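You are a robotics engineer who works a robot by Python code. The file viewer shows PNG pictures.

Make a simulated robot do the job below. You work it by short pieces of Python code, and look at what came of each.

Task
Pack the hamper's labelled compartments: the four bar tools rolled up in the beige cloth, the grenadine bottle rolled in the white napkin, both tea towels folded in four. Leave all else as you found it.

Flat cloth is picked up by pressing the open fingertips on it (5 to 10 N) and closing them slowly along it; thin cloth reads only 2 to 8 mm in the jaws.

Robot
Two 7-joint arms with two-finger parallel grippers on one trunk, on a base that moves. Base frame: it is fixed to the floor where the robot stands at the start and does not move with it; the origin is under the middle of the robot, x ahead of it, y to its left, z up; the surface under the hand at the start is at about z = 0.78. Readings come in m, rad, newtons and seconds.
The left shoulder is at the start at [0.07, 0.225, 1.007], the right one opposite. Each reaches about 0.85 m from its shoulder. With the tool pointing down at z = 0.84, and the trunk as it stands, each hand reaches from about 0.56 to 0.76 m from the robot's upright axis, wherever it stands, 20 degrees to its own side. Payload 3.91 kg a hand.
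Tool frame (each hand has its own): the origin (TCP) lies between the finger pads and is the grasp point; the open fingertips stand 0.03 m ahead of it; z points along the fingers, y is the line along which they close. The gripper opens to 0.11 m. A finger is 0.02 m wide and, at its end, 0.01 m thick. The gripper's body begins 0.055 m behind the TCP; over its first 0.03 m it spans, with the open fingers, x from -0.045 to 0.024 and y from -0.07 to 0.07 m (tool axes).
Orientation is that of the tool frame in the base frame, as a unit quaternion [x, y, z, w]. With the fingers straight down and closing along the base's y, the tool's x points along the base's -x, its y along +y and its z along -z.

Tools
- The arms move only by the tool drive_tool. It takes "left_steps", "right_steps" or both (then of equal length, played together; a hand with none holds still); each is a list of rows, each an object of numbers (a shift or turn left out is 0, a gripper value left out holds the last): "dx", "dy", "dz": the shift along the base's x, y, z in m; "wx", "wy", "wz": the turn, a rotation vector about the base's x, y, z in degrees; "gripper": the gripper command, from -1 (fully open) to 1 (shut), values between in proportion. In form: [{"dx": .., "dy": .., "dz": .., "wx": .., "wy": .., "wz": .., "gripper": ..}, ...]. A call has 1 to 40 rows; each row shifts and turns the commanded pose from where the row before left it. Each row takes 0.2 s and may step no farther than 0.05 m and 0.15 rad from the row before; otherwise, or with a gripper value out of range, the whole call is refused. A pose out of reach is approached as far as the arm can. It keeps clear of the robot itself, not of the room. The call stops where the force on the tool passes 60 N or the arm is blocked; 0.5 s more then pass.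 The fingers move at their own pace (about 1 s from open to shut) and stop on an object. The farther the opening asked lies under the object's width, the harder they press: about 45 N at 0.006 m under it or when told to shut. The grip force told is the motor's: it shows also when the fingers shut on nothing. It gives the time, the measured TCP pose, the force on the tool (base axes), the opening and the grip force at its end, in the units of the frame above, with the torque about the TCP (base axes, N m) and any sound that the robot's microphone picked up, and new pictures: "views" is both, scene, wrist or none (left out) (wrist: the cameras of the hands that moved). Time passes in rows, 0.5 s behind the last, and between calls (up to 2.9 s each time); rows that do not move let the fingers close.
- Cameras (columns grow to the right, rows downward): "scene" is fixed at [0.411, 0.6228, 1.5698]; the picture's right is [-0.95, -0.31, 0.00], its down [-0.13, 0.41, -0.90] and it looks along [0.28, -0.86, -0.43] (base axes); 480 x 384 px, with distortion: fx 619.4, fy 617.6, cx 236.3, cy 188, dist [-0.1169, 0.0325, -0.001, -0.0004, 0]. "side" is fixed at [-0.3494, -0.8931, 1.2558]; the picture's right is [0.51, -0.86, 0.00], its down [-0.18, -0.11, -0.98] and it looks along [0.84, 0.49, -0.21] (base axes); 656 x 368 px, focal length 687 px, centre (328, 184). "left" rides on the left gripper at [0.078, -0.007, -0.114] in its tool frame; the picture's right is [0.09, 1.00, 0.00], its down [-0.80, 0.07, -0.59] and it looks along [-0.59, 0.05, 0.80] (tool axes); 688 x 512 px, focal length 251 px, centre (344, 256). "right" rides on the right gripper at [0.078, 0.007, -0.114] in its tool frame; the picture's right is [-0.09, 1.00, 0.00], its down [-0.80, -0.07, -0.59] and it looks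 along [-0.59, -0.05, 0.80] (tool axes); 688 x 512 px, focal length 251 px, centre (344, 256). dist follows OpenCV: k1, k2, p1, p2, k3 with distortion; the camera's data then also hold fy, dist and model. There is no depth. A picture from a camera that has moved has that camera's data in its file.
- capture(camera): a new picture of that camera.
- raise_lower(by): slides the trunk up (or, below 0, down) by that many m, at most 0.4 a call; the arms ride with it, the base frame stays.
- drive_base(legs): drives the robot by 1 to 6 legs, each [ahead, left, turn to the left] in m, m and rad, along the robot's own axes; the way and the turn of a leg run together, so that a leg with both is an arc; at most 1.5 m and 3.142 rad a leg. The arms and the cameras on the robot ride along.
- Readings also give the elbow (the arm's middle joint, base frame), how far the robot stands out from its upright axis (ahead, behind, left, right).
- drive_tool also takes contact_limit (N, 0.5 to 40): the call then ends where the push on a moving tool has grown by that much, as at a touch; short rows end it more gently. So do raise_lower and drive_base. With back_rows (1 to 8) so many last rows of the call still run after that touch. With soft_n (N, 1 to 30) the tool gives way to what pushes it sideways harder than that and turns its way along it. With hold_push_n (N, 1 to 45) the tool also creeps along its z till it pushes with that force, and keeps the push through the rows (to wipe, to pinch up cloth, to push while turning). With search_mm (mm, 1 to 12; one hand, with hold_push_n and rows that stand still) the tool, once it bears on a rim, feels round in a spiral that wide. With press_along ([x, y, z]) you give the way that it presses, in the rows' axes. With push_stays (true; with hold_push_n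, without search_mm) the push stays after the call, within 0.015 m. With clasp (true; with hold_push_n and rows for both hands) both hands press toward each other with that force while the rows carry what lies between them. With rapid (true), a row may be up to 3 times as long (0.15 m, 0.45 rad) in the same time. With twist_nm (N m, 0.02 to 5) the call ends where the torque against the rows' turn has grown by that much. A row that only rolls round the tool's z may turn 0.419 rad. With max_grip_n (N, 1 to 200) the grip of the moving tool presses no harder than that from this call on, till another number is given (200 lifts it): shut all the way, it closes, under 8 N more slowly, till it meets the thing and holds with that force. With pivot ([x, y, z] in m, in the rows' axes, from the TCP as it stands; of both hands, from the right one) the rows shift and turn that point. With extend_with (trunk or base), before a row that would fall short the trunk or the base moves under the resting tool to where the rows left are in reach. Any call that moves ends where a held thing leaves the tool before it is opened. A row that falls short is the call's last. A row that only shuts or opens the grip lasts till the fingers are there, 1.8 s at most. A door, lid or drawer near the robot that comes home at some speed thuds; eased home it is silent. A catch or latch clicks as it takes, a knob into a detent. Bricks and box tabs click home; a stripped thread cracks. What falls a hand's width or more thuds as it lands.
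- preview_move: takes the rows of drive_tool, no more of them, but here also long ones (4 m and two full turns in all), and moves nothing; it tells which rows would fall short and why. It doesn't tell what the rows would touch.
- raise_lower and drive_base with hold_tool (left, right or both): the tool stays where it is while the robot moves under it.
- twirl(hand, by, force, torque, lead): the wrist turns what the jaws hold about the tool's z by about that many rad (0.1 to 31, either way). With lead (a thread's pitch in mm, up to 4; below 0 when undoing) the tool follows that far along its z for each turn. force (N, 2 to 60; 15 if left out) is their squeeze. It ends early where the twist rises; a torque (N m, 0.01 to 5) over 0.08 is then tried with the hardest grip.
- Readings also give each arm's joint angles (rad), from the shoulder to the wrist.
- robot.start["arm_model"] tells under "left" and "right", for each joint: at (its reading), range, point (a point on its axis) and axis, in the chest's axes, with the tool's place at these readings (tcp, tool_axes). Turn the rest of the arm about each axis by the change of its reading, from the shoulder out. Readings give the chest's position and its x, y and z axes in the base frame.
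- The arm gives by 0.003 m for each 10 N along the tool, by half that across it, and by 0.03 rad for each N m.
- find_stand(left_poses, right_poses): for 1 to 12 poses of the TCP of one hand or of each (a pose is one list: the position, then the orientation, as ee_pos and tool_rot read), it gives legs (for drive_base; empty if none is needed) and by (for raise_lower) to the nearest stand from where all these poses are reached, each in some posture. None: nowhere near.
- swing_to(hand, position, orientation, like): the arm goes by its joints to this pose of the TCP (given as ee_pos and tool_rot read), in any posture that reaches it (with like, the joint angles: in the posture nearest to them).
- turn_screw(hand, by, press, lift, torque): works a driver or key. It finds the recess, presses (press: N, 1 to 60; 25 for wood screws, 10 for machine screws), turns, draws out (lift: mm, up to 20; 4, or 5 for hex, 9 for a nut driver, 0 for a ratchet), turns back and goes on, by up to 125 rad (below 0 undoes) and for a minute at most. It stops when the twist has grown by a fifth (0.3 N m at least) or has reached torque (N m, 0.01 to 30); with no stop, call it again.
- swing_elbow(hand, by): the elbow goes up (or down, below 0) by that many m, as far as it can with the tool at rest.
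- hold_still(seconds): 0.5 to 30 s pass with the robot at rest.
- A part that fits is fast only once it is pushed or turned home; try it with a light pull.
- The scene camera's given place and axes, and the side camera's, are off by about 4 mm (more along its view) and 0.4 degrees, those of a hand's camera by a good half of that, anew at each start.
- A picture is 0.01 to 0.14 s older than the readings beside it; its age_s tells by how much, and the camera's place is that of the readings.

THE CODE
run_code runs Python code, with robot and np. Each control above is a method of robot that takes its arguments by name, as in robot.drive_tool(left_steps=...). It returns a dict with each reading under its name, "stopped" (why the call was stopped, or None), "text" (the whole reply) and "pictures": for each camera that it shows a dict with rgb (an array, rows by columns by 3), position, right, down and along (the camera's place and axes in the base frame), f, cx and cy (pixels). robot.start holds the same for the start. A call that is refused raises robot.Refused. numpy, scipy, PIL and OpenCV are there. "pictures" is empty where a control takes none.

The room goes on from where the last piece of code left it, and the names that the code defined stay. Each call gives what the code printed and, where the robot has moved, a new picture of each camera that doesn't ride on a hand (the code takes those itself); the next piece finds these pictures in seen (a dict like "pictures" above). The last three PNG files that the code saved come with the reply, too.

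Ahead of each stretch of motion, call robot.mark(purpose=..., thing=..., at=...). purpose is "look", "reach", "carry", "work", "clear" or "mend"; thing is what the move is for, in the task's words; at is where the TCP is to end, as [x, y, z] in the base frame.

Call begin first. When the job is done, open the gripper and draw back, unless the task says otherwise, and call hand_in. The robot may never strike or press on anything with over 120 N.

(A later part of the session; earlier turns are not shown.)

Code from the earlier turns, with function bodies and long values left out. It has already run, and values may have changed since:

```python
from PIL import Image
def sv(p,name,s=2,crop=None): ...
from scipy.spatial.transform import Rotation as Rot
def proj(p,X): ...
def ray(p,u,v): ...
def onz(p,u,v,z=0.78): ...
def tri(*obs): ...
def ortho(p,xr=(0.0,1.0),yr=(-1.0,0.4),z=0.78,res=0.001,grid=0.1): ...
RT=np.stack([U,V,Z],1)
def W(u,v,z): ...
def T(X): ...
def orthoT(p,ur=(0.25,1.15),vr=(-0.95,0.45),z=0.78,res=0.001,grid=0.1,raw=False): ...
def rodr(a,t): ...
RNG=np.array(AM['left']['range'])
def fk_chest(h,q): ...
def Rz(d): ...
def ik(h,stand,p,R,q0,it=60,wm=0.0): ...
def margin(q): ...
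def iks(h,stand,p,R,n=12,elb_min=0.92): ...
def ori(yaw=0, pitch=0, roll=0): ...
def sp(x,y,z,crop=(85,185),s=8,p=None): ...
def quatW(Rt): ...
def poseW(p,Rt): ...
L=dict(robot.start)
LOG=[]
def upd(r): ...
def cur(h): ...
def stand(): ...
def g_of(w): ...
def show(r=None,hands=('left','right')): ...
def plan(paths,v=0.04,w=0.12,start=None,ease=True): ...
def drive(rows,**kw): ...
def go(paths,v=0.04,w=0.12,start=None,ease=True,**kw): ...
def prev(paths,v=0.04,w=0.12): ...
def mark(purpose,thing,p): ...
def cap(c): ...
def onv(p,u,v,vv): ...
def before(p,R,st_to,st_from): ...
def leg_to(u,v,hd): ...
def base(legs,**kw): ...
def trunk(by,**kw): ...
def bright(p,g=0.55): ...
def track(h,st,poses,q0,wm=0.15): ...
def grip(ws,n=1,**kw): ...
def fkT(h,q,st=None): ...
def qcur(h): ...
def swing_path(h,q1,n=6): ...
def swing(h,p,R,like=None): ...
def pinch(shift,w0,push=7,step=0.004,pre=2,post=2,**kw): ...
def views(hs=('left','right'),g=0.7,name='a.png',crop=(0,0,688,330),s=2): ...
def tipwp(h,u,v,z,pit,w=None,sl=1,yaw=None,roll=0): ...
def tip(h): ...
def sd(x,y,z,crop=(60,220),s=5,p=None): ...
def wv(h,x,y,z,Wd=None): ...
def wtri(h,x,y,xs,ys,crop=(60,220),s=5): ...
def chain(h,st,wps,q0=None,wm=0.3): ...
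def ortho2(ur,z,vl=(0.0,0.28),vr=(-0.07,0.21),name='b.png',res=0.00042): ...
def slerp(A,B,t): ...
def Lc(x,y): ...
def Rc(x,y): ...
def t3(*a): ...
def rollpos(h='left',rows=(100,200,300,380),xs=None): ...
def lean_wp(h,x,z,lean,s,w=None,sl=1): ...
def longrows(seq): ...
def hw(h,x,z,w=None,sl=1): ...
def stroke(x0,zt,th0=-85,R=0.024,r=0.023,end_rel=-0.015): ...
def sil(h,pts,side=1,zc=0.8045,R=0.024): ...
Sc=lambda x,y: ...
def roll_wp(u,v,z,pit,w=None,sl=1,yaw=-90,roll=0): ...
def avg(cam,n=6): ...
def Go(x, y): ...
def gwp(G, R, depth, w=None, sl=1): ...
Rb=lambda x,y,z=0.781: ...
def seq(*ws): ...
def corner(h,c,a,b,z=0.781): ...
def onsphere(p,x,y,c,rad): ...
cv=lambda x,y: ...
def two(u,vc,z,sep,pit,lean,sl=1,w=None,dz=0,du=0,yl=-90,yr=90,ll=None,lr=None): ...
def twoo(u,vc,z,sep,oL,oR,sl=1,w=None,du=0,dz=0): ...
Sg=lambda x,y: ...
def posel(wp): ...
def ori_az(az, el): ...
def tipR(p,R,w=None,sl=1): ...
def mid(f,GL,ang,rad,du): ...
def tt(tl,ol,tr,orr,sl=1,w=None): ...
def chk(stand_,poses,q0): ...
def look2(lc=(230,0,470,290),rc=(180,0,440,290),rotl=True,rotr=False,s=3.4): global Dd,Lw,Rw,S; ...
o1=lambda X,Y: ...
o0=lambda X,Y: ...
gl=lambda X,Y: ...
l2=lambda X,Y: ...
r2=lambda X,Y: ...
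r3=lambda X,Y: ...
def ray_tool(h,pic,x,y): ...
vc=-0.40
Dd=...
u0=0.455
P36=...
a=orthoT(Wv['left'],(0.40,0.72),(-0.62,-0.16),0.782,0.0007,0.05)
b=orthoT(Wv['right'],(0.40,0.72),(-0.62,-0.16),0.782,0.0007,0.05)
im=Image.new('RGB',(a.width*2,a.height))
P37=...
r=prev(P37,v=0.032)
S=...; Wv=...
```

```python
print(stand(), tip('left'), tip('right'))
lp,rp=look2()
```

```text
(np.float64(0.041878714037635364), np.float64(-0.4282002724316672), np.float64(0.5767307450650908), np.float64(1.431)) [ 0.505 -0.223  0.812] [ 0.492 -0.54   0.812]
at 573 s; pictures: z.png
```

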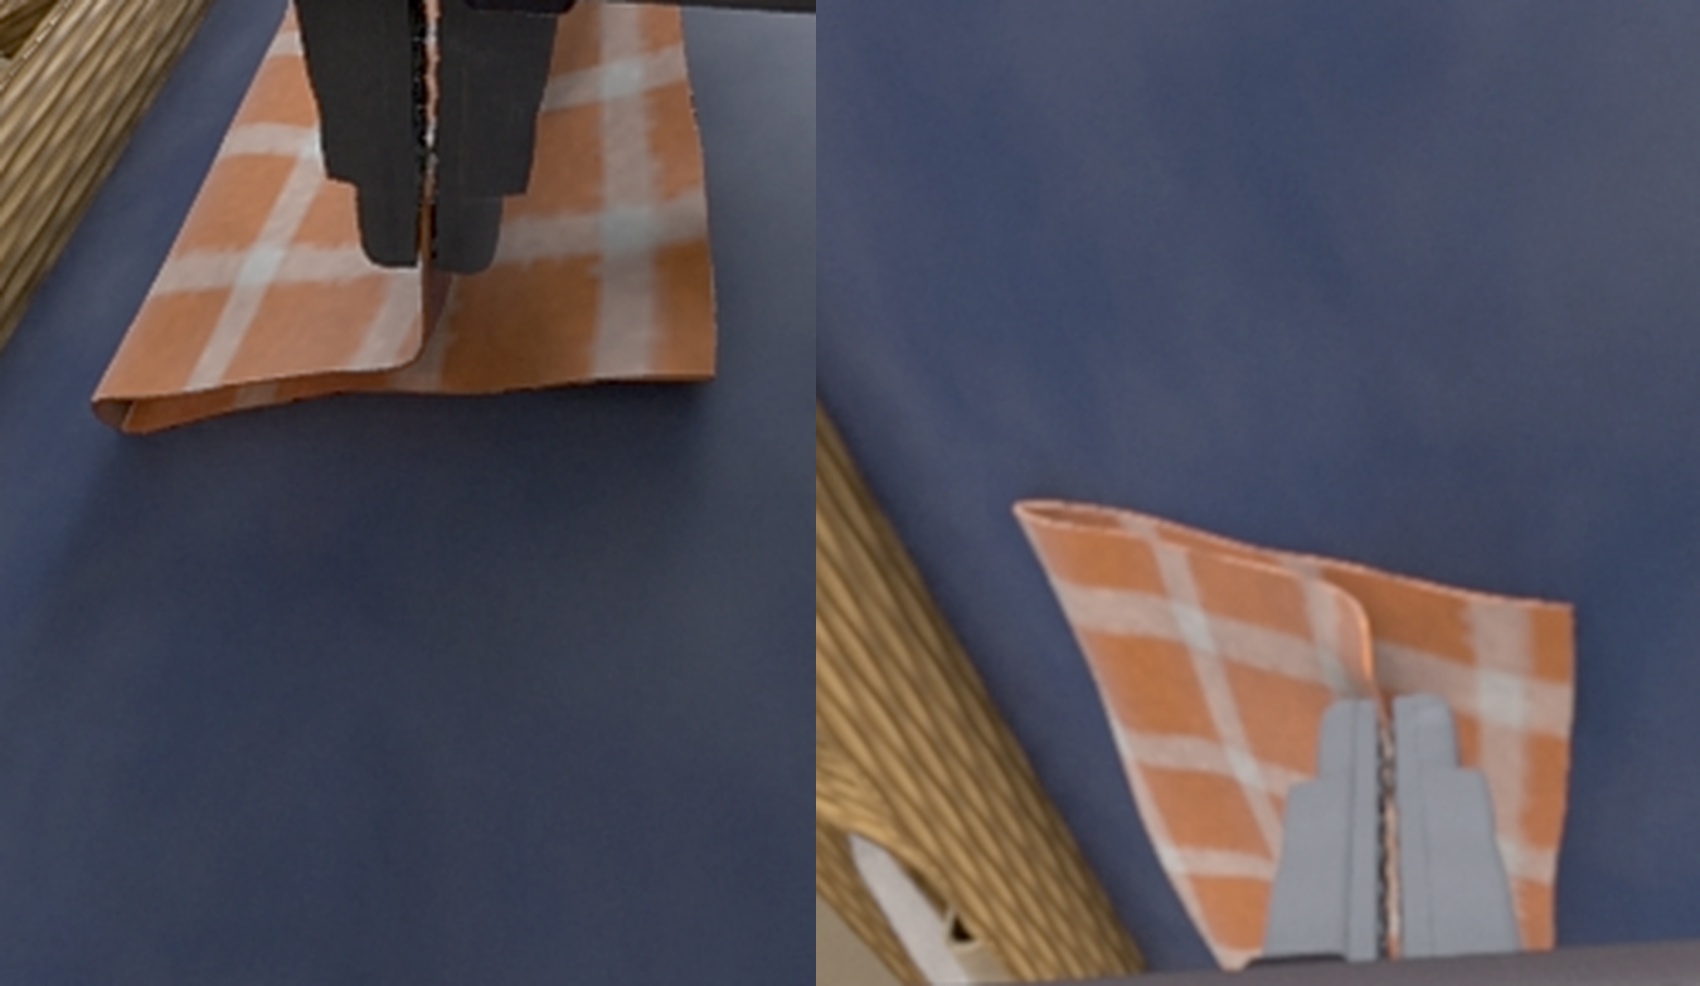

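```python
for nm,q,z in [('L corner',lp(716,376),0.781),('L fold',lp(100,410),0.788),('R corner',rp(1572,604),0.781),('R fold',rp(1018,510),0.788)]:
    print(nm,T(onz(q[0],q[1],q[2],z)))
a=Image.fromarray(S['rgb']).resize((960,768),Image.LANCZOS); b=Image.fromarray(Dd['rgb']).resize((1312,736),Image.LANCZOS)
a.save('a.png'); b.save('b.png')
```

```text
L corner [ 0.463 -0.206  0.781]
L fold [ 0.629 -0.215  0.788]
R corner [ 0.466 -0.557  0.781]
R fold [ 0.614 -0.567  0.788]
at 573 s; pictures: a.png, b.png
```

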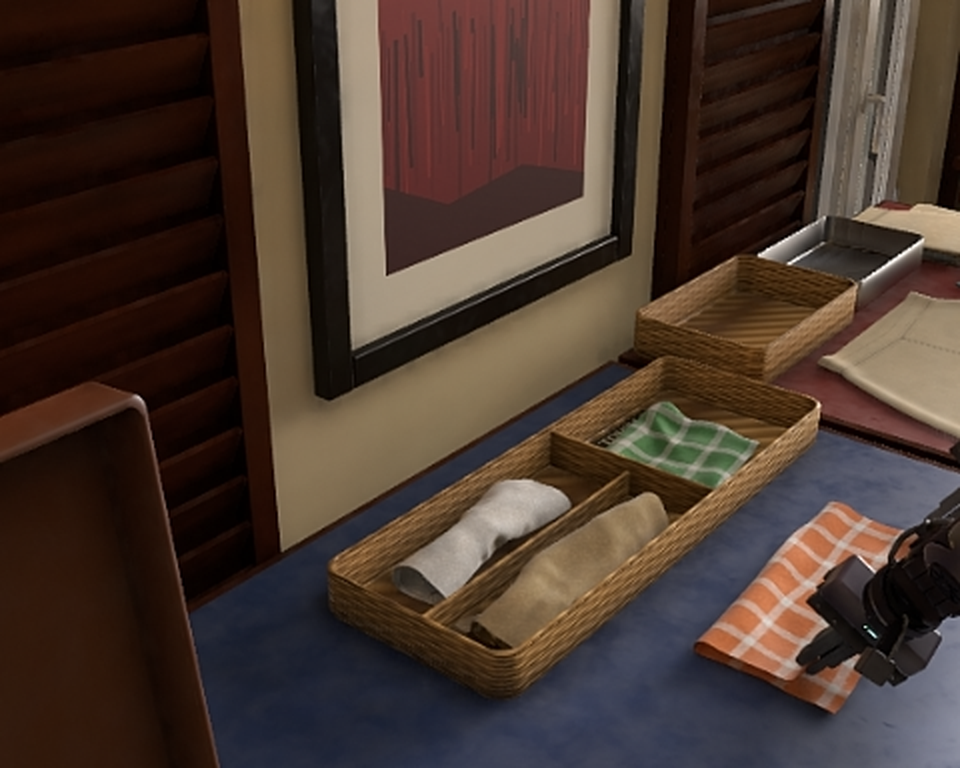

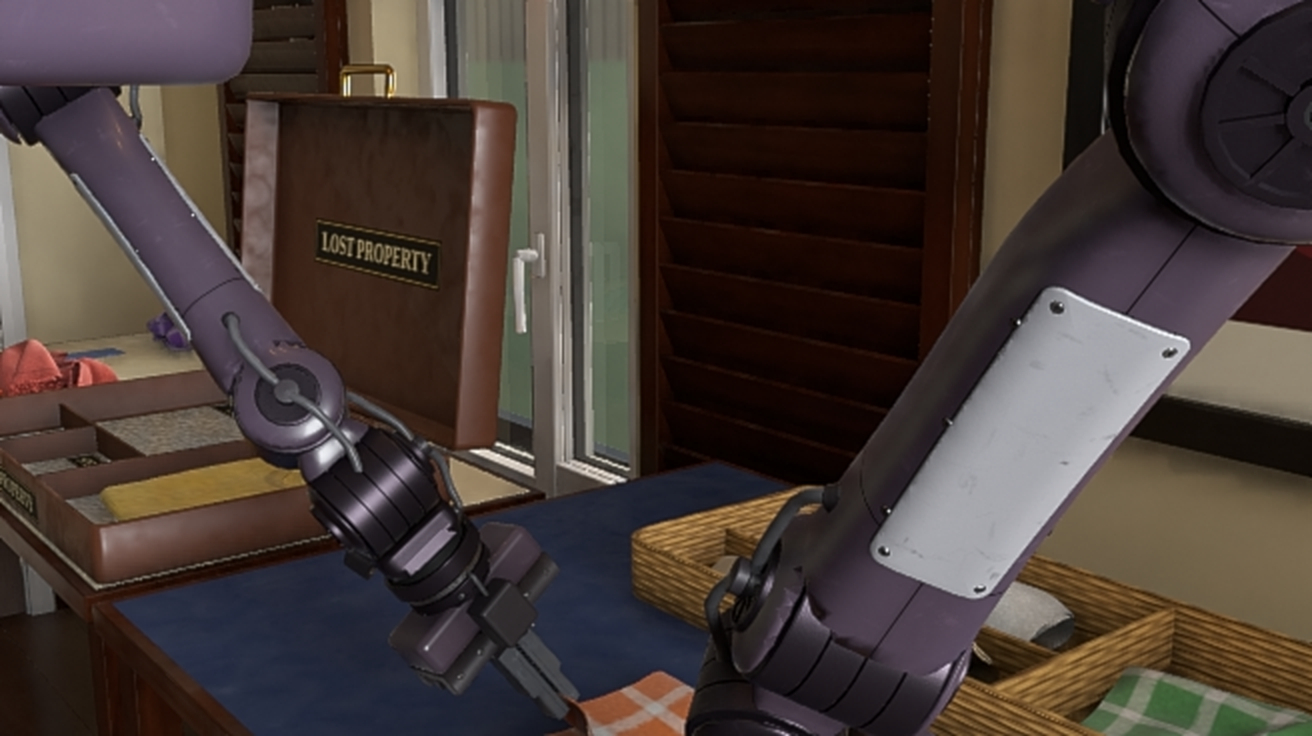

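```python
mark('work','orange tea towel: first fold',(0.475,-0.221,0.817))
P=seq(tt((0.497,-0.222,0.802),(-90,38,-10),(0.488,-0.5405,0.802),(90,38,10),sl=2),
      tt((0.488,-0.221,0.794),(-90,42,-10),(0.484,-0.541,0.794),(90,42,10),sl=3))
t=prev(P); print(t[:300] if isinstance(t,str) else t)
```

```text
rows 5
every row is in reach
{'stopped': None, 'text': 'every row is in reach', 'every row is in reach': '', 'pictures': {}}
at 573 s; pictures: scene, side
```

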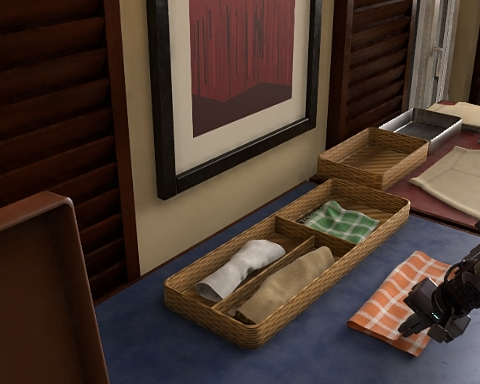

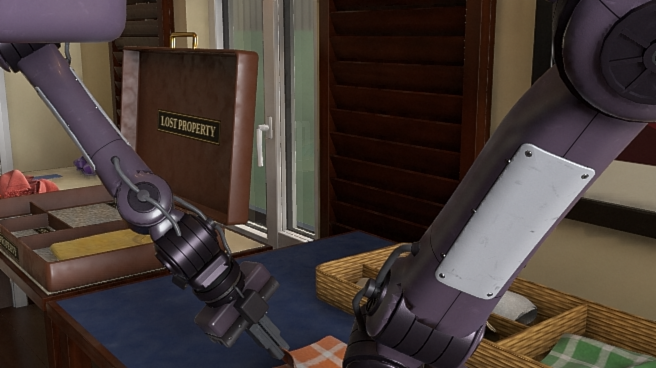

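```python
r=go(P)
lp,rp=look2()
```

```text
left p [ 0.468 -0.217  0.815] z [ 0.676 -0.13  -0.725] y [0.737 0.112 0.667] F [-3.   1.2  0.7] w 0.0018 g 45.0 q [ 0.63  0.76 -1.92  1.39  0.44 -0.51  0.1 ] elb [ 0.234 -0.009  1.24 ]
right p [ 0.465 -0.545  0.816] z [ 0.67   0.13  -0.731] y [-0.743  0.116 -0.659] F [-3.6  1.9  0.6] w 0.0018 g 45.0 q [ 0.81  0.52 -2.2   1.38  0.42 -0.76  0.35] elb [ 0.296 -0.785  1.236]
stand [ 0.041 -0.428  0.577  1.43 ] t 574.6
  >> left joints allow a turn about the tool's z of: [3.491, -4.538] | right joints allow a turn about the tool's z of: [4.538, -3.665]
at 575 s; pictures: scene, side, z.png
```

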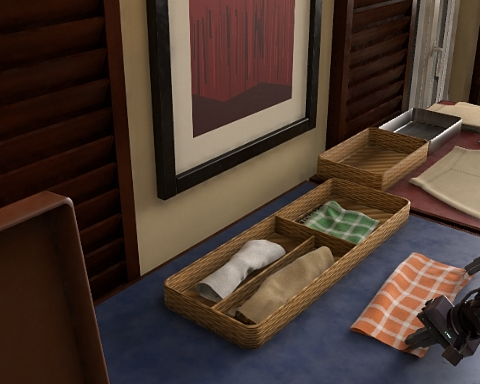

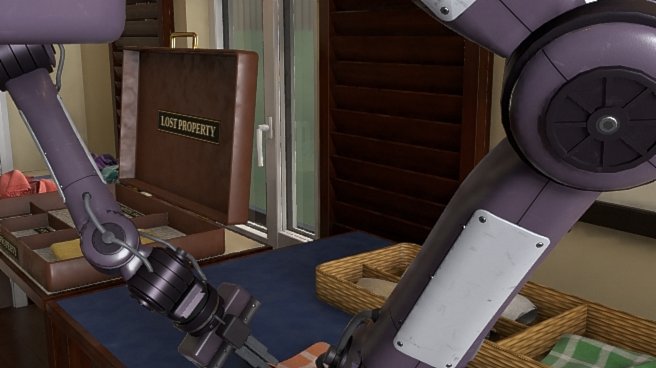

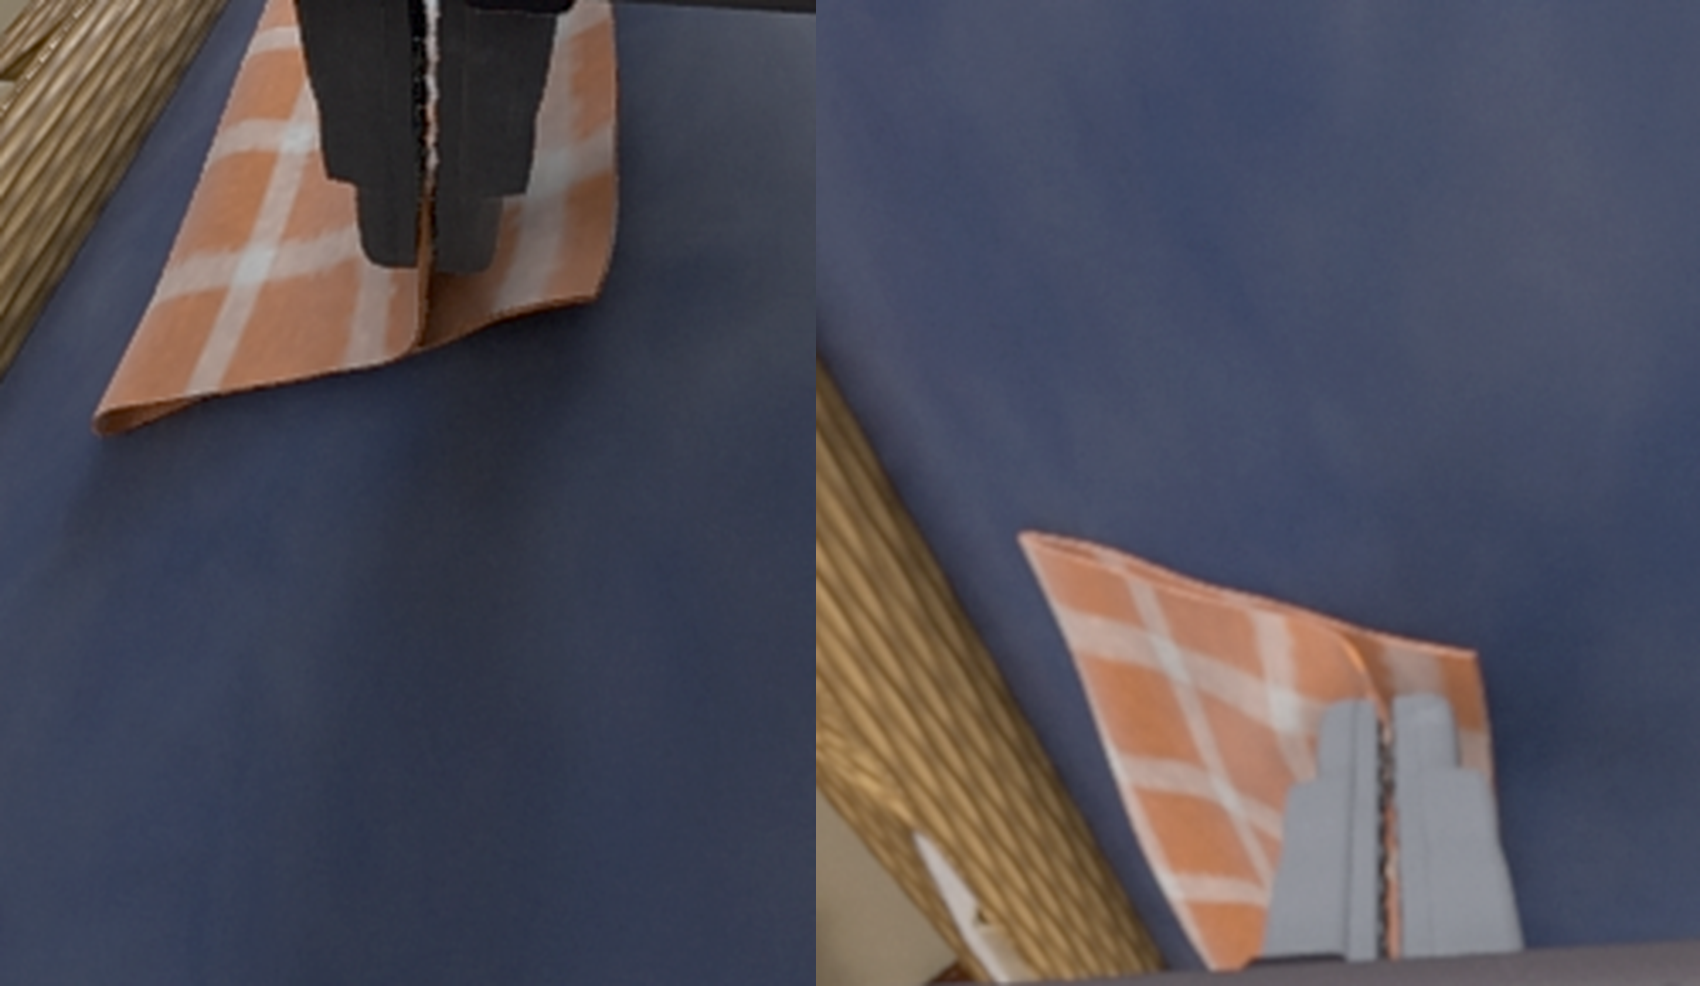

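```python
for nm,q,z in [('L corner',lp(598,297),0.781),('L fold',lp(98,425),0.786),('R corner',rp(1475,653),0.781),('R fold',rp(1022,538),0.786)]:
    print(nm,T(onz(q[0],q[1],q[2],z)))
print(tip('left'),tip('right'))
Wv=views(crop=(200,0,500,400),s=2.2)
sv(S,'b.png',5,(330,230,480,384))
```

```text
L corner [ 0.458 -0.207  0.781]
L fold [ 0.611 -0.206  0.786]
R corner [ 0.468 -0.559  0.781]
R fold [ 0.611 -0.563  0.786]
[ 0.488 -0.221  0.794] [ 0.485 -0.541  0.794]
at 575 s; pictures: a.png, b.png
```

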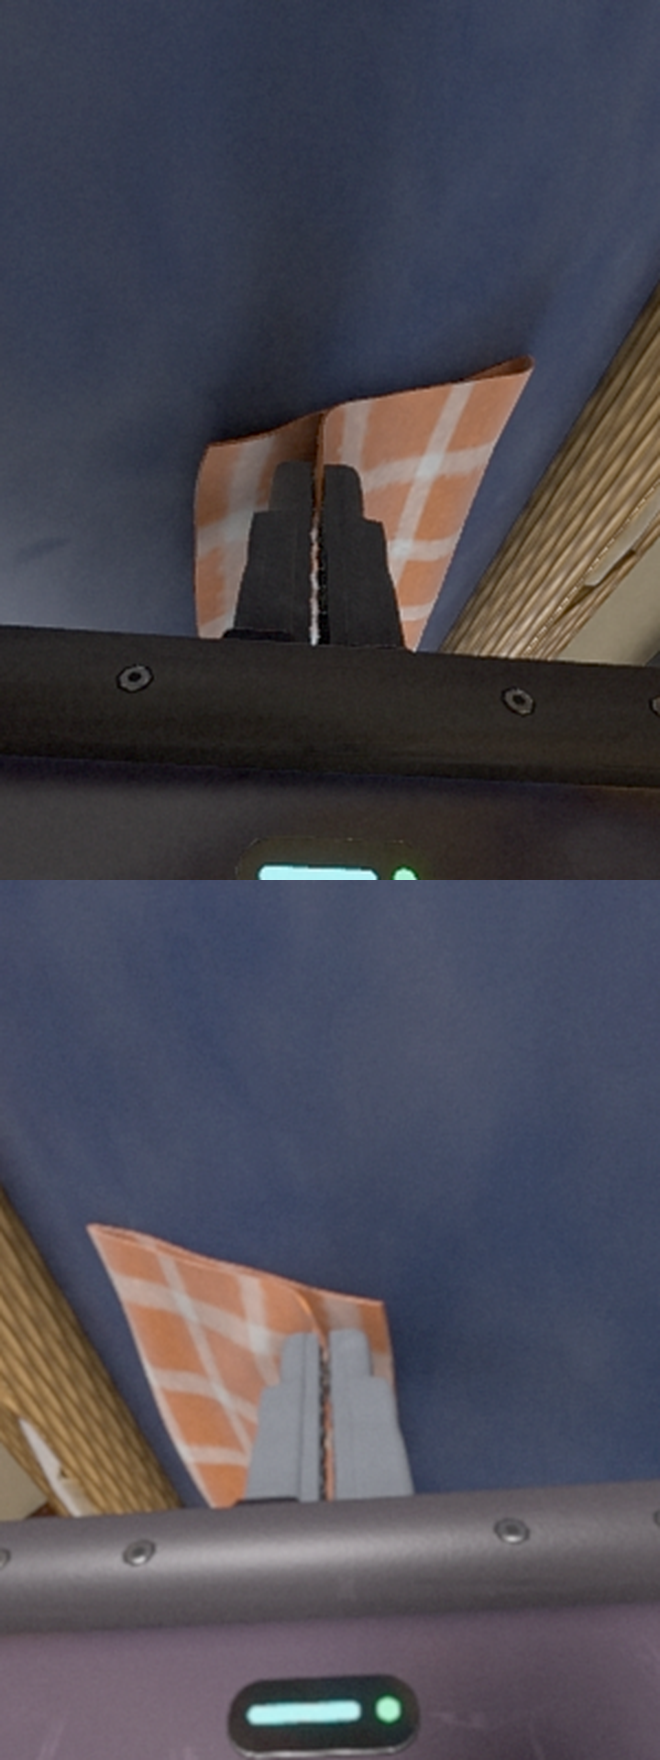

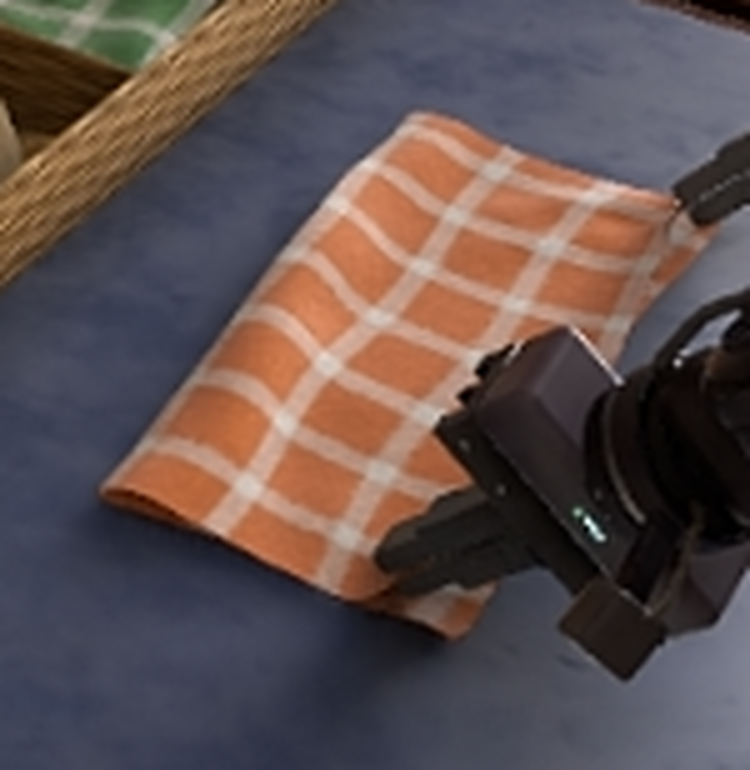

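```python
print(L.keys())
q0={h:np.array(L[h+' joints'] if (h+' joints') in L else 0) for h in ('left','right')}
print(q0)
```

```text
dict_keys(['stopped', 'text', 'time_s', 'left_ee_pos', 'left_tool_rot', 'left_contact_force', 'left_moment', 'left_gripper_width', 'left_grasp_force', 'left_joint angles', 'left_elbow', 'right_ee_pos', 'right_tool_rot', 'right_contact_force', 'right_moment', 'right_gripper_width', 'right_grasp_force', 'right_joint angles', 'right_elbow', 'trunk travel left (down, up)', 'robot x, y, heading', 'stands out', 'chest position', 'chest axes', 'pictures', 'arm_model', "right joints allow a turn about the tool's z of", 'stopped in row 3 (right hand)', 'left_mean force', 'right_mean force', 'stopped in row 6 (right hand)', 'stopped in row 7 (right hand)', "left joints allow a turn about the tool's z of", 'taken'])
{'left': array(0), 'right': array(0)}
at 575 s; pictures: none, as the robot has not moved
```

```python
q0={h:np.array(L[h+'_joint angles']) for h in ('left','right')}
def tryseq(h,st,poses,q):
    out=[]
    for p in poses:
        q,er,pts=ik(h,st,p[0],p[1],q,it=60,wm=0.15); out.append(round(er,4))
    return out,q.round(2)
for st in [(0.042,-0.428,0.6,1.43),(0.042,-0.428,0.6,1.33),(0.205,-0.43,-6,1.43),(0.205,-0.43,-6,1.36),(0.19,-0.45,-6,1.38)]:
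    poses=[tipR((0.46,-0.54,0.86),ori(100,35,8)),tipR((0.53,-0.54,0.88),ori(135,18,5)),tipR((0.594,-0.544,0.85),ori(177,0,3)),tipR((0.594,-0.544,0.785),ori(177,0,3)),
       tipR((0.594,-0.50,0.9),ori(150,10,6)),tipR((0.594,-0.45,1.05),ori(110,22,10)),tipR((0.62,-0.45,1.18),ori(90,28,12)),tipR((0.70,-0.48,1.2),ori(90,28,12))]
    print(st,tryseq('right',st,poses,q0['right']))
print(RNG)
```

```text
(0.042, -0.428, 0.6, 1.43) ([np.float64(0.0), np.float64(0.0), np.float64(0.0), np.float64(0.0023), np.float64(0.0), np.float64(0.0), np.float64(0.0), np.float64(0.0)], array([ 1.69,  0.46, -1.67,  1.4 , -1.1 , -0.17,  0.99]))
(0.042, -0.428, 0.6, 1.33) ([np.float64(0.0), np.float64(0.0), np.float64(0.0), np.float64(0.0), np.float64(0.0), np.float64(0.0), np.float64(0.0), np.float64(0.0)], array([ 1.98,  0.41, -1.81,  1.38, -1.14,  0.08,  1.09]))
(0.205, -0.43, -6, 1.43) ([np.float64(0.0), np.float64(0.0), np.float64(0.0), np.float64(0.0), np.float64(0.0), np.float64(0.0), np.float64(0.0), np.float64(0.0)], array([ 1.87,  0.48, -1.8 ,  1.99, -1.11, -0.24,  1.44]))
(0.205, -0.43, -6, 1.36) ([np.float64(0.0), np.float64(0.0), np.float64(0.0), np.float64(0.0), np.float64(0.0), np.float64(0.0), np.float64(0.0), np.float64(0.0)], array([ 2.08,  0.48, -1.8 ,  1.99, -1.13, -0.04,  1.5 ]))
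(0.19, -0.45, -6, 1.38) ([np.float64(0.0), np.float64(0.0), np.float64(0.0), np.float64(0.0), np.float64(0.0), np.float64(0.0), np.float64(0.0), np.float64(0.0)], array([ 2.02,  0.4 , -1.8 ,  1.91, -1.11, -0.09,  1.48]))
[[-1.152  2.967]
 [-0.401  2.566]
 [-2.566  2.566]
 [ 0.035  2.513]
 [-1.466  1.466]
 [-2.007  2.007]
 [-3.002  3.002]]
at 575 s; pictures: none, as the robot has not moved
```

```python
print(len(LOG)); print(LOG[-1][:1500])
```

```text
168
time_s: 574.6
left_ee_pos: [0.3655, -0.3639, 0.8154]
left_tool_rot: [0.744, 0.556, 0.141, 0.343]
left_contact_force: [-2.4, 2.2, 0.7]
left_moment: [-0.33, -0.35, -0.17]
left_gripper_width: 0.0018
left_grasp_force: 45.0
left_joint angles: [0.634, 0.759, -1.923, 1.388, 0.445, -0.506, 0.098]
left_elbow: [0.217, -0.089, 1.24]
right_ee_pos: [0.2501, -0.6711, 0.8156]
right_tool_rot: [-0.508, 0.78, -0.246, 0.272]
right_contact_force: [-2.7, 3.0, 0.6]
right_moment: [-0.47, -0.27, 0.2]
right_gripper_width: 0.0018
right_grasp_force: 45.0
right_joint angles: [0.81, 0.515, -2.196, 1.377, 0.421, -0.757, 0.349]
right_elbow: [0.01, -0.839, 1.236]
left joints allow a turn about the tool's z of: [3.491, -4.538]
right joints allow a turn about the tool's z of: [4.538, -3.665]
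trunk travel left (down, up): [-0.926, 0.014]
robot x, y, heading: [-0.1148, -0.4151, -0.339]
stands out: [0.46, 0.26, 0.49, 0.44]
chest position: [-0.1078, -0.4165, 1.43]
chest axes: [[0.9428, -0.3335, -0.0031], [0.3335, 0.9428, -0.0004], [0.0031, -0.0007, 1.0]]
at 575 s; pictures: none, as the robot has not moved
```

```python
import re
def parse(t):
    d={}
    for l in t.split('\n'):
        if ': ' in l:
            k,v=l.split(': ',1)
            try: d[k]=eval(v)
            except Exception: d[k]=v
    return d
np.set_printoptions(linewidth=200)
for i in range(len(LOG)-42,len(LOG)):
    d=parse(LOG[i]); s='%d t%.0f '%(i,d['time_s'])
    for h in ('left','right'):
        R=RT.T@Rot.from_quat(d[h+'_tool_rot']).as_matrix(); p=T(d[h+'_ee_pos'])+0.03*R[:,2]
        s+=' %s tip%s z%s x%s w%.4f |'%(h[0],p.round(3),R[:,2].round(2),R[:,0].round(2),d[h+'_gripper_width'])
    c=T(d['chest position']); s+=' ch%s'%c.round(2)
    print(s)
```

```text
126 t444  l tip[ 0.585 -0.189  1.194] z[ 0.49  0.24 -0.84] x[-0.74  0.63 -0.25] w0.0028 | r tip[ 0.575 -0.229  0.965] z[0.94 0.34 0.01] x[ 0.  0. -1.] w0.0018 | ch[ 0.04 -0.38  1.36]
127 t449  l tip[ 0.539 -0.203  1.157] z[ 0.45 -0.33 -0.83] x[ 0.    0.93 -0.37] w0.0028 | r tip[ 0.539 -0.448  1.159] z[ 0.46  0.33 -0.83] x[ 0.   -0.93 -0.37] w0.0018 | ch[ 0.04 -0.38  1.36]
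128 t452  l tip[ 0.514 -0.193  1.148] z[ 0.5  -0.33 -0.8 ] x[ 0.01  0.93 -0.38] w0.0028 | r tip[ 0.514 -0.457  1.148] z[ 0.49  0.33 -0.81] x[ 0.   -0.93 -0.37] w0.0018 | ch[ 0.04 -0.38  1.36]
129 t465  l tip[ 0.654 -0.186  0.937] z[ 0.5  -0.18 -0.85] x[-0.    0.98 -0.21] w0.0028 | r tip[ 0.653 -0.466  0.955] z[ 0.5   0.18 -0.85] x[-0.   -0.98 -0.21] w0.0018 | ch[-0.09 -0.38  1.36]
130 t468  l tip[ 0.461 -0.171  0.812] z[ 0.4  -0.12 -0.91] x[0.34 0.94 0.02] w0.0028 | r tip[ 0.444 -0.45   0.814] z[ 0.61  0.07 -0.79] x[ 0.03 -1.   -0.07] w0.0018 | ch[-0.09 -0.38  1.36]
131 t469  l tip[ 0.449 -0.172  0.79 ] z[ 0.35 -0.14 -0.93] x[0.5  0.87 0.06] w0.0028 | r tip[ 0.438 -0.448  0.793] z[ 0.62  0.07 -0.78] x[ 0.04 -1.   -0.05] w0.0018 | ch[-0.09 -0.38  1.36]
132 t470  l tip[ 0.448 -0.173  0.791] z[ 0.35 -0.14 -0.93] x[0.5  0.87 0.06] w0.0157 | r tip[ 0.433 -0.448  0.796] z[ 0.62  0.06 -0.78] x[ 0.04 -1.   -0.05] w0.0136 | ch[-0.09 -0.38  1.36]
133 t472  l tip[ 0.429 -0.172  0.87 ] z[ 0.34 -0.14 -0.93] x[0.5  0.87 0.06] w0.0336 | r tip[ 0.408 -0.449  0.879] z[ 0.62  0.07 -0.78] x[ 0.04 -1.   -0.05] w0.0357 | ch[-0.09 -0.38  1.36]
134 t479  l tip[ 0.432 -0.435  0.83 ] z[-0.  0. -1.] x[-0.99  0.1   0.  ] w0.0427 | r tip[ 0.572 -0.45   0.83 ] z[ 0.  0. -1.] x[ 0.99 -0.11  0.  ] w0.0437 | ch[ 0.06 -0.41  1.36]
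135 t481  l tip[ 0.432 -0.44   0.784] z[ 0.    0.05 -1.  ] x[-0.99  0.1   0.  ] w0.0427 | r tip[ 0.563 -0.452  0.784] z[ 0.    0.05 -1.  ] x[ 0.99 -0.11 -0.01] w0.0437 | ch[ 0.06 -0.41  1.36]
136 t483  l tip[ 0.436 -0.427  0.786] z[ 0.01  0.05 -1.  ] x[-0.99  0.1  -0.  ] w0.0046 | r tip[ 0.563 -0.437  0.782] z[-0.01  0.05 -1.  ] x[ 0.99 -0.1  -0.01] w0.0038 | ch[ 0.05 -0.41  1.36]
137 t485  l tip[ 0.438 -0.412  0.856] z[-0. -0. -1.] x[-0.98  0.18  0.  ] w0.0021 | r tip[ 0.562 -0.436  0.858] z[ 0.01  0.   -1.  ] x[ 0.98 -0.17  0.01] w0.0038 | ch[ 0.06 -0.41  1.36]
138 t486  l tip[ 0.443 -0.412  0.794] z[ 0.    0.03 -1.  ] x[-0.99  0.1   0.  ] w0.0021 | r tip[ 0.561 -0.434  0.79 ] z[-0.  0. -1.] x[ 0.99 -0.1  -0.  ] w0.0038 | ch[ 0.06 -0.41  1.36]
139 t490  l tip[ 0.452 -0.441  0.792] z[-0.01  0.04 -1.  ] x[-1.   -0.01  0.01] w0.0021 | r tip[ 0.563 -0.436  0.79 ] z[-0.14 -0.   -0.99] x[ 0.98 -0.11 -0.14] w0.0035 | ch[ 0.06 -0.41  1.36]
140 t491  l tip[ 0.455 -0.444  0.796] z[ 0.01  0.03 -1.  ] x[-1.   -0.03 -0.01] w0.0392 | r tip[ 0.563 -0.436  0.79 ] z[-0.14 -0.   -0.99] x[ 0.98 -0.11 -0.14] w0.0035 | ch[ 0.06 -0.41  1.36]
141 t492  l tip[ 0.459 -0.443  0.786] z[ 0.01  0.04 -1.  ] x[-1.   -0.   -0.01] w0.0392 | r tip[ 0.563 -0.436  0.79 ] z[-0.14 -0.   -0.99] x[ 0.98 -0.11 -0.14] w0.0035 | ch[ 0.06 -0.41  1.36]
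142 t495  l tip[ 0.459 -0.431  0.783] z[ 0.    0.03 -1.  ] x[-1.  0. -0.] w0.0028 | r tip[ 0.563 -0.436  0.79 ] z[-0.14 -0.   -0.99] x[ 0.98 -0.11 -0.14] w0.0035 | ch[ 0.06 -0.41  1.36]
143 t497  l tip[ 0.459 -0.427  0.826] z[ 0.    0.04 -1.  ] x[-1.  0. -0.] w0.0024 | r tip[ 0.561 -0.434  0.828] z[-0.14 -0.   -0.99] x[ 0.98 -0.11 -0.14] w0.0035 | ch[ 0.06 -0.41  1.36]
144 t498  l tip[ 0.458 -0.427  0.826] z[ 0.    0.03 -1.  ] x[-1.  0. -0.] w0.0297 | r tip[ 0.561 -0.434  0.828] z[-0.14 -0.   -0.99] x[ 0.98 -0.11 -0.14] w0.0035 | ch[ 0.06 -0.41  1.36]
145 t504  l tip[ 0.45  -0.319  0.965] z[ 0.87 -0.49 -0.09] x[-0.08  0.04 -1.  ] w0.0605 | r tip[ 0.6   -0.43   1.125] z[ 0.47  0.18 -0.86] x[ 0.   -0.98 -0.21] w0.0035 | ch[ 0.05 -0.41  1.36]
146 t507  l tip[ 0.552 -0.402  1.053] z[ 0.9  -0.43  0.  ] x[ 0.  0. -1.] w0.0367 | r tip[ 0.6   -0.43   1.125] z[ 0.47  0.18 -0.86] x[ 0.   -0.98 -0.21] w0.0035 | ch[ 0.06 -0.41  1.36]
147 t508  l tip[ 0.552 -0.403  1.053] z[ 0.9  -0.43  0.  ] x[ 0.  0. -1.] w0.0028 | r tip[ 0.6   -0.431  1.125] z[ 0.47  0.18 -0.86] x[ 0.   -0.98 -0.21] w0.0035 | ch[ 0.06 -0.41  1.36]
148 t512  l tip[ 0.584 -0.297  1.131] z[ 0.43 -0.22 -0.88] x[-0.    0.97 -0.25] w0.0028 | r tip[ 0.584 -0.432  1.132] z[ 0.42  0.22 -0.88] x[ 0.   -0.97 -0.24] w0.0035 | ch[ 0.06 -0.41  1.36]
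149 t517  l tip[ 0.75  -0.479  1.127] z[ 0.43 -0.22 -0.88] x[ 0.    0.97 -0.25] w0.0028 | r tip[ 0.751 -0.62   1.129] z[ 0.43  0.22 -0.88] x[-0.   -0.97 -0.25] w0.0035 | ch[ 0.2  -0.43  1.36]
150 t523  l tip[ 0.935 -0.487  0.922] z[ 0.51 -0.18 -0.84] x[-0.    0.98 -0.21] w0.0028 | r tip[ 0.935 -0.627  0.923] z[ 0.51  0.18 -0.84] x[ 0.01 -0.98 -0.2 ] w0.0035 | ch[ 0.2  -0.43  1.36]
151 t525  l tip[ 0.79  -0.475  0.808] z[ 0.35 -0.16 -0.92] x[-0.    0.99 -0.17] w0.0028 | r tip[ 0.798 -0.613  0.808] z[ 0.34  0.16 -0.93] x[-0.01 -0.99 -0.17] w0.0035 | ch[ 0.2  -0.43  1.36]
152 t527  l tip[ 0.786 -0.473  0.811] z[ 0.35 -0.16 -0.92] x[-0.    0.99 -0.17] w0.0276 | r tip[ 0.793 -0.612  0.812] z[ 0.34  0.16 -0.93] x[-0.01 -0.99 -0.17] w0.0276 | ch[ 0.2  -0.43  1.36]
153 t528  l tip[ 0.765 -0.454  0.928] z[ 0.17 -0.18 -0.97] x[-0.    0.98 -0.18] w0.0388 | r tip[ 0.773 -0.632  0.927] z[ 0.17  0.17 -0.97] x[ 0.   -0.99 -0.17] w0.0388 | ch[ 0.2  -0.43  1.36]
154 t534  l tip[ 0.604 -0.394  0.927] z[ 0.19 -0.15 -0.97] x[-0.11  0.98 -0.18] w0.0388 | r tip[ 0.395 -0.695  0.867] z[-0.1   0.52 -0.85] x[-0.98 -0.19  0.  ] w0.0329 | ch[ 0.04 -0.43  1.36]
155 t536  l tip[ 0.604 -0.395  0.927] z[ 0.19 -0.15 -0.97] x[-0.11  0.98 -0.18] w0.0388 | r tip[ 0.385 -0.649  0.839] z[-0.13  0.73 -0.67] x[-0.98 -0.18  0.  ] w0.0217 | ch[ 0.04 -0.43  1.36]
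156 t537  l tip[ 0.603 -0.394  0.927] z[ 0.19 -0.15 -0.97] x[-0.11  0.98 -0.18] w0.0388 | r tip[ 0.383 -0.64   0.826] z[-0.13  0.73 -0.67] x[-0.98 -0.18  0.  ] w0.0147 | ch[ 0.04 -0.43  1.36]
157 t538  l tip[ 0.603 -0.395  0.927] z[ 0.19 -0.15 -0.97] x[-0.11  0.98 -0.18] w0.0388 | r tip[ 0.384 -0.643  0.823] z[-0.13  0.73 -0.67] x[-0.98 -0.18  0.  ] w0.0259 | ch[ 0.04 -0.43  1.36]
158 t539  l tip[ 0.603 -0.394  0.927] z[ 0.19 -0.15 -0.97] x[-0.11  0.98 -0.18] w0.0388 | r tip[ 0.381 -0.63   0.818] z[-0.12  0.73 -0.67] x[-0.98 -0.18 -0.01] w0.0259 | ch[ 0.04 -0.43  1.36]
159 t540  l tip[ 0.603 -0.395  0.927] z[ 0.19 -0.15 -0.97] x[-0.11  0.98 -0.18] w0.0388 | r tip[ 0.381 -0.629  0.814] z[-0.12  0.73 -0.67] x[-0.99 -0.17 -0.01] w0.0018 | ch[ 0.04 -0.43  1.36]
160 t545  l tip[ 0.44  -0.439  0.95 ] z[ 0.93 -0.37 -0.06] x[-0.05  0.02 -1.  ] w0.0388 | r tip[ 0.585 -0.57   1.199] z[ 0.49 -0.25 -0.84] x[-0.74 -0.63 -0.25] w0.0018 | ch[ 0.04 -0.43  1.36]
161 t553  l tip[ 0.459 -0.42   0.976] z[ 0.82 -0.57 -0.05] x[-0.04  0.03 -1.  ] w0.0357 | r tip[ 0.585 -0.551  1.269] z[ 0.5   0.12 -0.86] x[-0.15  0.99  0.05] w0.0018 | ch[ 0.04 -0.43  1.43]
162 t557  l tip[ 0.526 -0.547  0.968] z[ 0.97 -0.26  0.  ] x[ 0.  0. -1.] w0.0297 | r tip[ 0.585 -0.552  1.27 ] z[ 0.5   0.12 -0.86] x[-0.15  0.99  0.05] w0.0018 | ch[ 0.04 -0.43  1.43]
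163 t558  l tip[ 0.523 -0.546  0.968] z[ 0.97 -0.26  0.  ] x[ 0.  0. -1.] w0.0018 | r tip[ 0.585 -0.552  1.27 ] z[ 0.5   0.12 -0.86] x[-0.15  0.99  0.05] w0.0018 | ch[ 0.04 -0.43  1.43]
164 t565  l tip[ 0.525 -0.255  1.141] z[ 0.41 -0.31 -0.86] x[-0.    0.94 -0.34] w0.0018 | r tip[ 0.523 -0.545  1.143] z[ 0.4   0.31 -0.86] x[ 0.   -0.94 -0.34] w0.0018 | ch[ 0.04 -0.43  1.43]
165 t570  l tip[ 0.681 -0.244  0.922] z[ 0.49 -0.18 -0.85] x[ 0.    0.98 -0.21] w0.0018 | r tip[ 0.681 -0.556  0.923] z[ 0.5   0.18 -0.85] x[ 0.   -0.98 -0.21] w0.0018 | ch[ 0.04 -0.43  1.43]
166 t573  l tip[ 0.505 -0.223  0.812] z[ 0.57 -0.14 -0.81] x[-0.    0.98 -0.17] w0.0018 | r tip[ 0.492 -0.54   0.812] z[ 0.57  0.14 -0.81] x[ 0.   -0.98 -0.18] w0.0018 | ch[ 0.04 -0.43  1.43]
167 t575  l tip[ 0.488 -0.221  0.794] z[ 0.68 -0.13 -0.72] x[ 0.01  0.99 -0.17] w0.0018 | r tip[ 0.485 -0.541  0.794] z[ 0.67  0.13 -0.73] x[ 0.   -0.98 -0.17] w0.0018 | ch[ 0.04 -0.43  1.43]
at 575 s; pictures: none, as the robot has not moved
```

```python
P1=seq(tt((0.488,-0.221,0.799),(-90,42,-10),(0.484,-0.541,0.799),(90,42,10),sl=3,w=0.018))
P2={'left':[tipR((0.476,-0.221,0.825),ori(-90,40,-10),0.026,2),tipR((0.46,-0.222,0.88),ori(-80,42,-12),0.036),tipR((0.445,-0.25,0.98),ori(-55,55,-15),0.04),tipR((0.44,-0.30,1.08),ori_az(-28,5),0.04)],
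    'right':[tipR((0.474,-0.541,0.825),ori(90,40,10),0.026,2),tipR((0.475,-0.541,0.875),ori(100,33,9),0.036),tipR((0.53,-0.543,0.915),ori(138,16,5),0.044),tipR((0.594,-0.548,0.925),ori(179,0,2),0.044)]}
P={h:P1[h]+P2[h] for h in P1}
r=prev(P)
```

```text
rows 19
every row is in reach
at 575 s; pictures: scene, side
```

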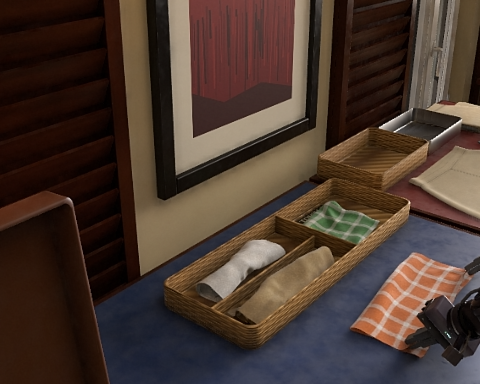

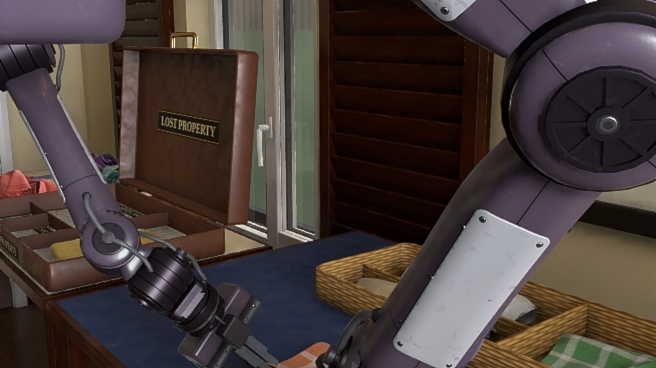

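```python
mark('clear','orange tea towel',(0.468,-0.221,0.822))
r=drive({h:[{'gripper':g_of(0.018),'dz':0.001},{'dz':0.002},{'dz':0.002}] for h in ('left','right')}); show(r,('left','right'))
if not r['stopped'] and L['left_gripper_width']>0.012 and L['right_gripper_width']>0.012:
    mark('reach','orange tea towel: right end of the fold',(0.594,-0.548,0.955))
    r=go(P2)
Wv=views(hs=('right',),crop=(0,0,688,400),s=2)
```

```text
left p [ 0.468 -0.217  0.82 ] z [ 0.674 -0.131 -0.727] y [0.738 0.112 0.665] F [-2.1  0.3 -2.2] w 0.0178 g 0.1 q [ 0.64  0.77 -1.92  1.41  0.44 -0.51  0.09] elb [ 0.233 -0.007  1.243]
right p [ 0.465 -0.545  0.821] z [ 0.669  0.128 -0.732] y [-0.743  0.116 -0.659] F [-2.9  0.1 -0.2] w 0.0178 g 0.0 q [ 0.82  0.52 -2.19  1.4   0.42 -0.76  0.34] elb [ 0.297 -0.788  1.239]
stand [ 0.041 -0.428  0.577  1.43 ] t 575.6
  >> left joints allow a turn about the tool's z of: [3.491, -4.538] | right joints allow a turn about the tool's z of: [4.538, -3.665]
left p [ 0.414 -0.285  1.083] z [ 0.88  -0.466 -0.09 ] y [ 0.467  0.884 -0.01 ] F [-2.9 -1.  -1.8] w 0.0388 g 0.1 q [ 0.5   1.1  -1.9   2.07  1.12 -0.01  0.68] elb [0.17  0.057 1.292]
right p [ 0.594 -0.548  0.955] z [-0.     0.038 -0.999] y [-0.019 -0.999 -0.038] F [-1.6  1.   0.2] w 0.0444 g 0.0 q [ 1.41  0.26 -2.1   1.05 -0.96  0.16 -0.66] elb [ 0.398 -0.711  1.373]
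stand [ 0.042 -0.428  0.577  1.43 ] t 580.0
  >> left joints allow a turn about the tool's z of: [3.665, -2.269] | right joints allow a turn about the tool's z of: [6.283, -2.618]
at 580 s; pictures: scene, side, a.png
```

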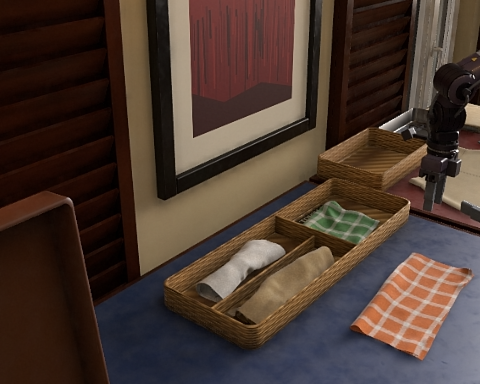

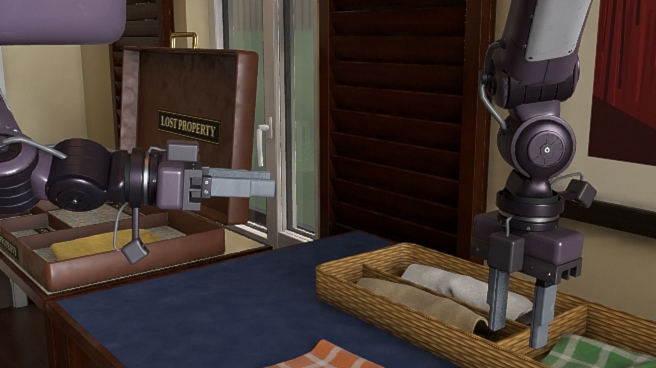

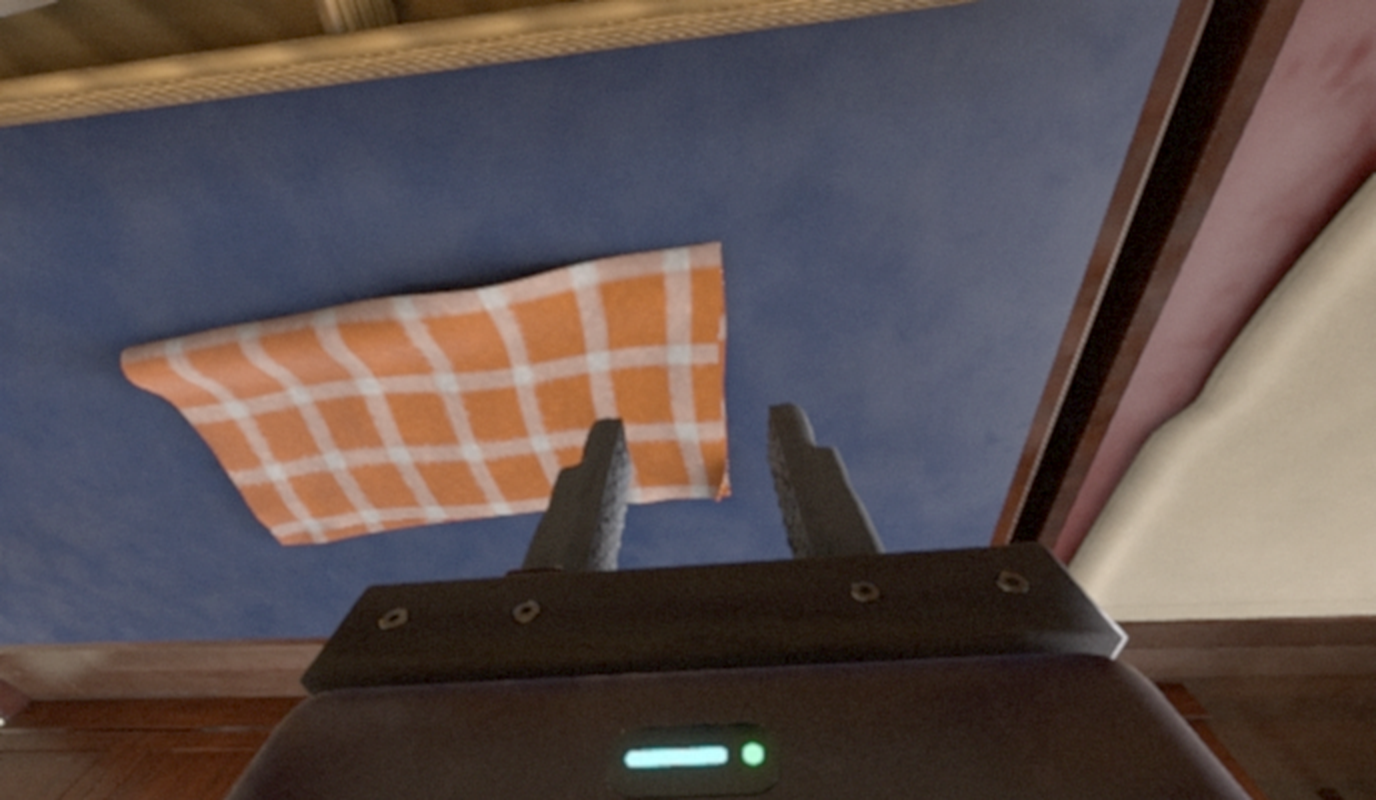

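```python
R1=avg('right',3); S1=avg('scene',3)
mark('reach','orange tea towel: right end of the fold',(0.594,-0.548,0.865))
r=trunk(-0.09)
R2=avg('right',3)
a=orthoT(R1,(0.40,0.68),(-0.62,-0.16),0.783,0.0005,0.05); a.save('a.png')
sv(R2,'b.png',4,(250,60,450,300))
```

```text
left p [ 0.413 -0.285  0.994] z [ 0.88  -0.467 -0.09 ] y [ 0.468  0.884 -0.009] F [-3.8 -0.5 -1.5] w 0.0388 g 0.0 q [ 0.5   1.1  -1.9   2.07  1.12 -0.01  0.68] elb [0.17  0.056 1.203]
right p [ 0.594 -0.548  0.866] z [ 0.002  0.039 -0.999] y [-0.021 -0.999 -0.039] F [-1.6  0.7 -0.1] w 0.0444 g 0.0 q [ 1.42  0.26 -2.12  1.06 -0.95  0.17 -0.65] elb [ 0.399 -0.71   1.286]
stand [ 0.041 -0.428  0.577  1.34 ] t 581.7
at 582 s; pictures: scene, side, a.png, b.png
```

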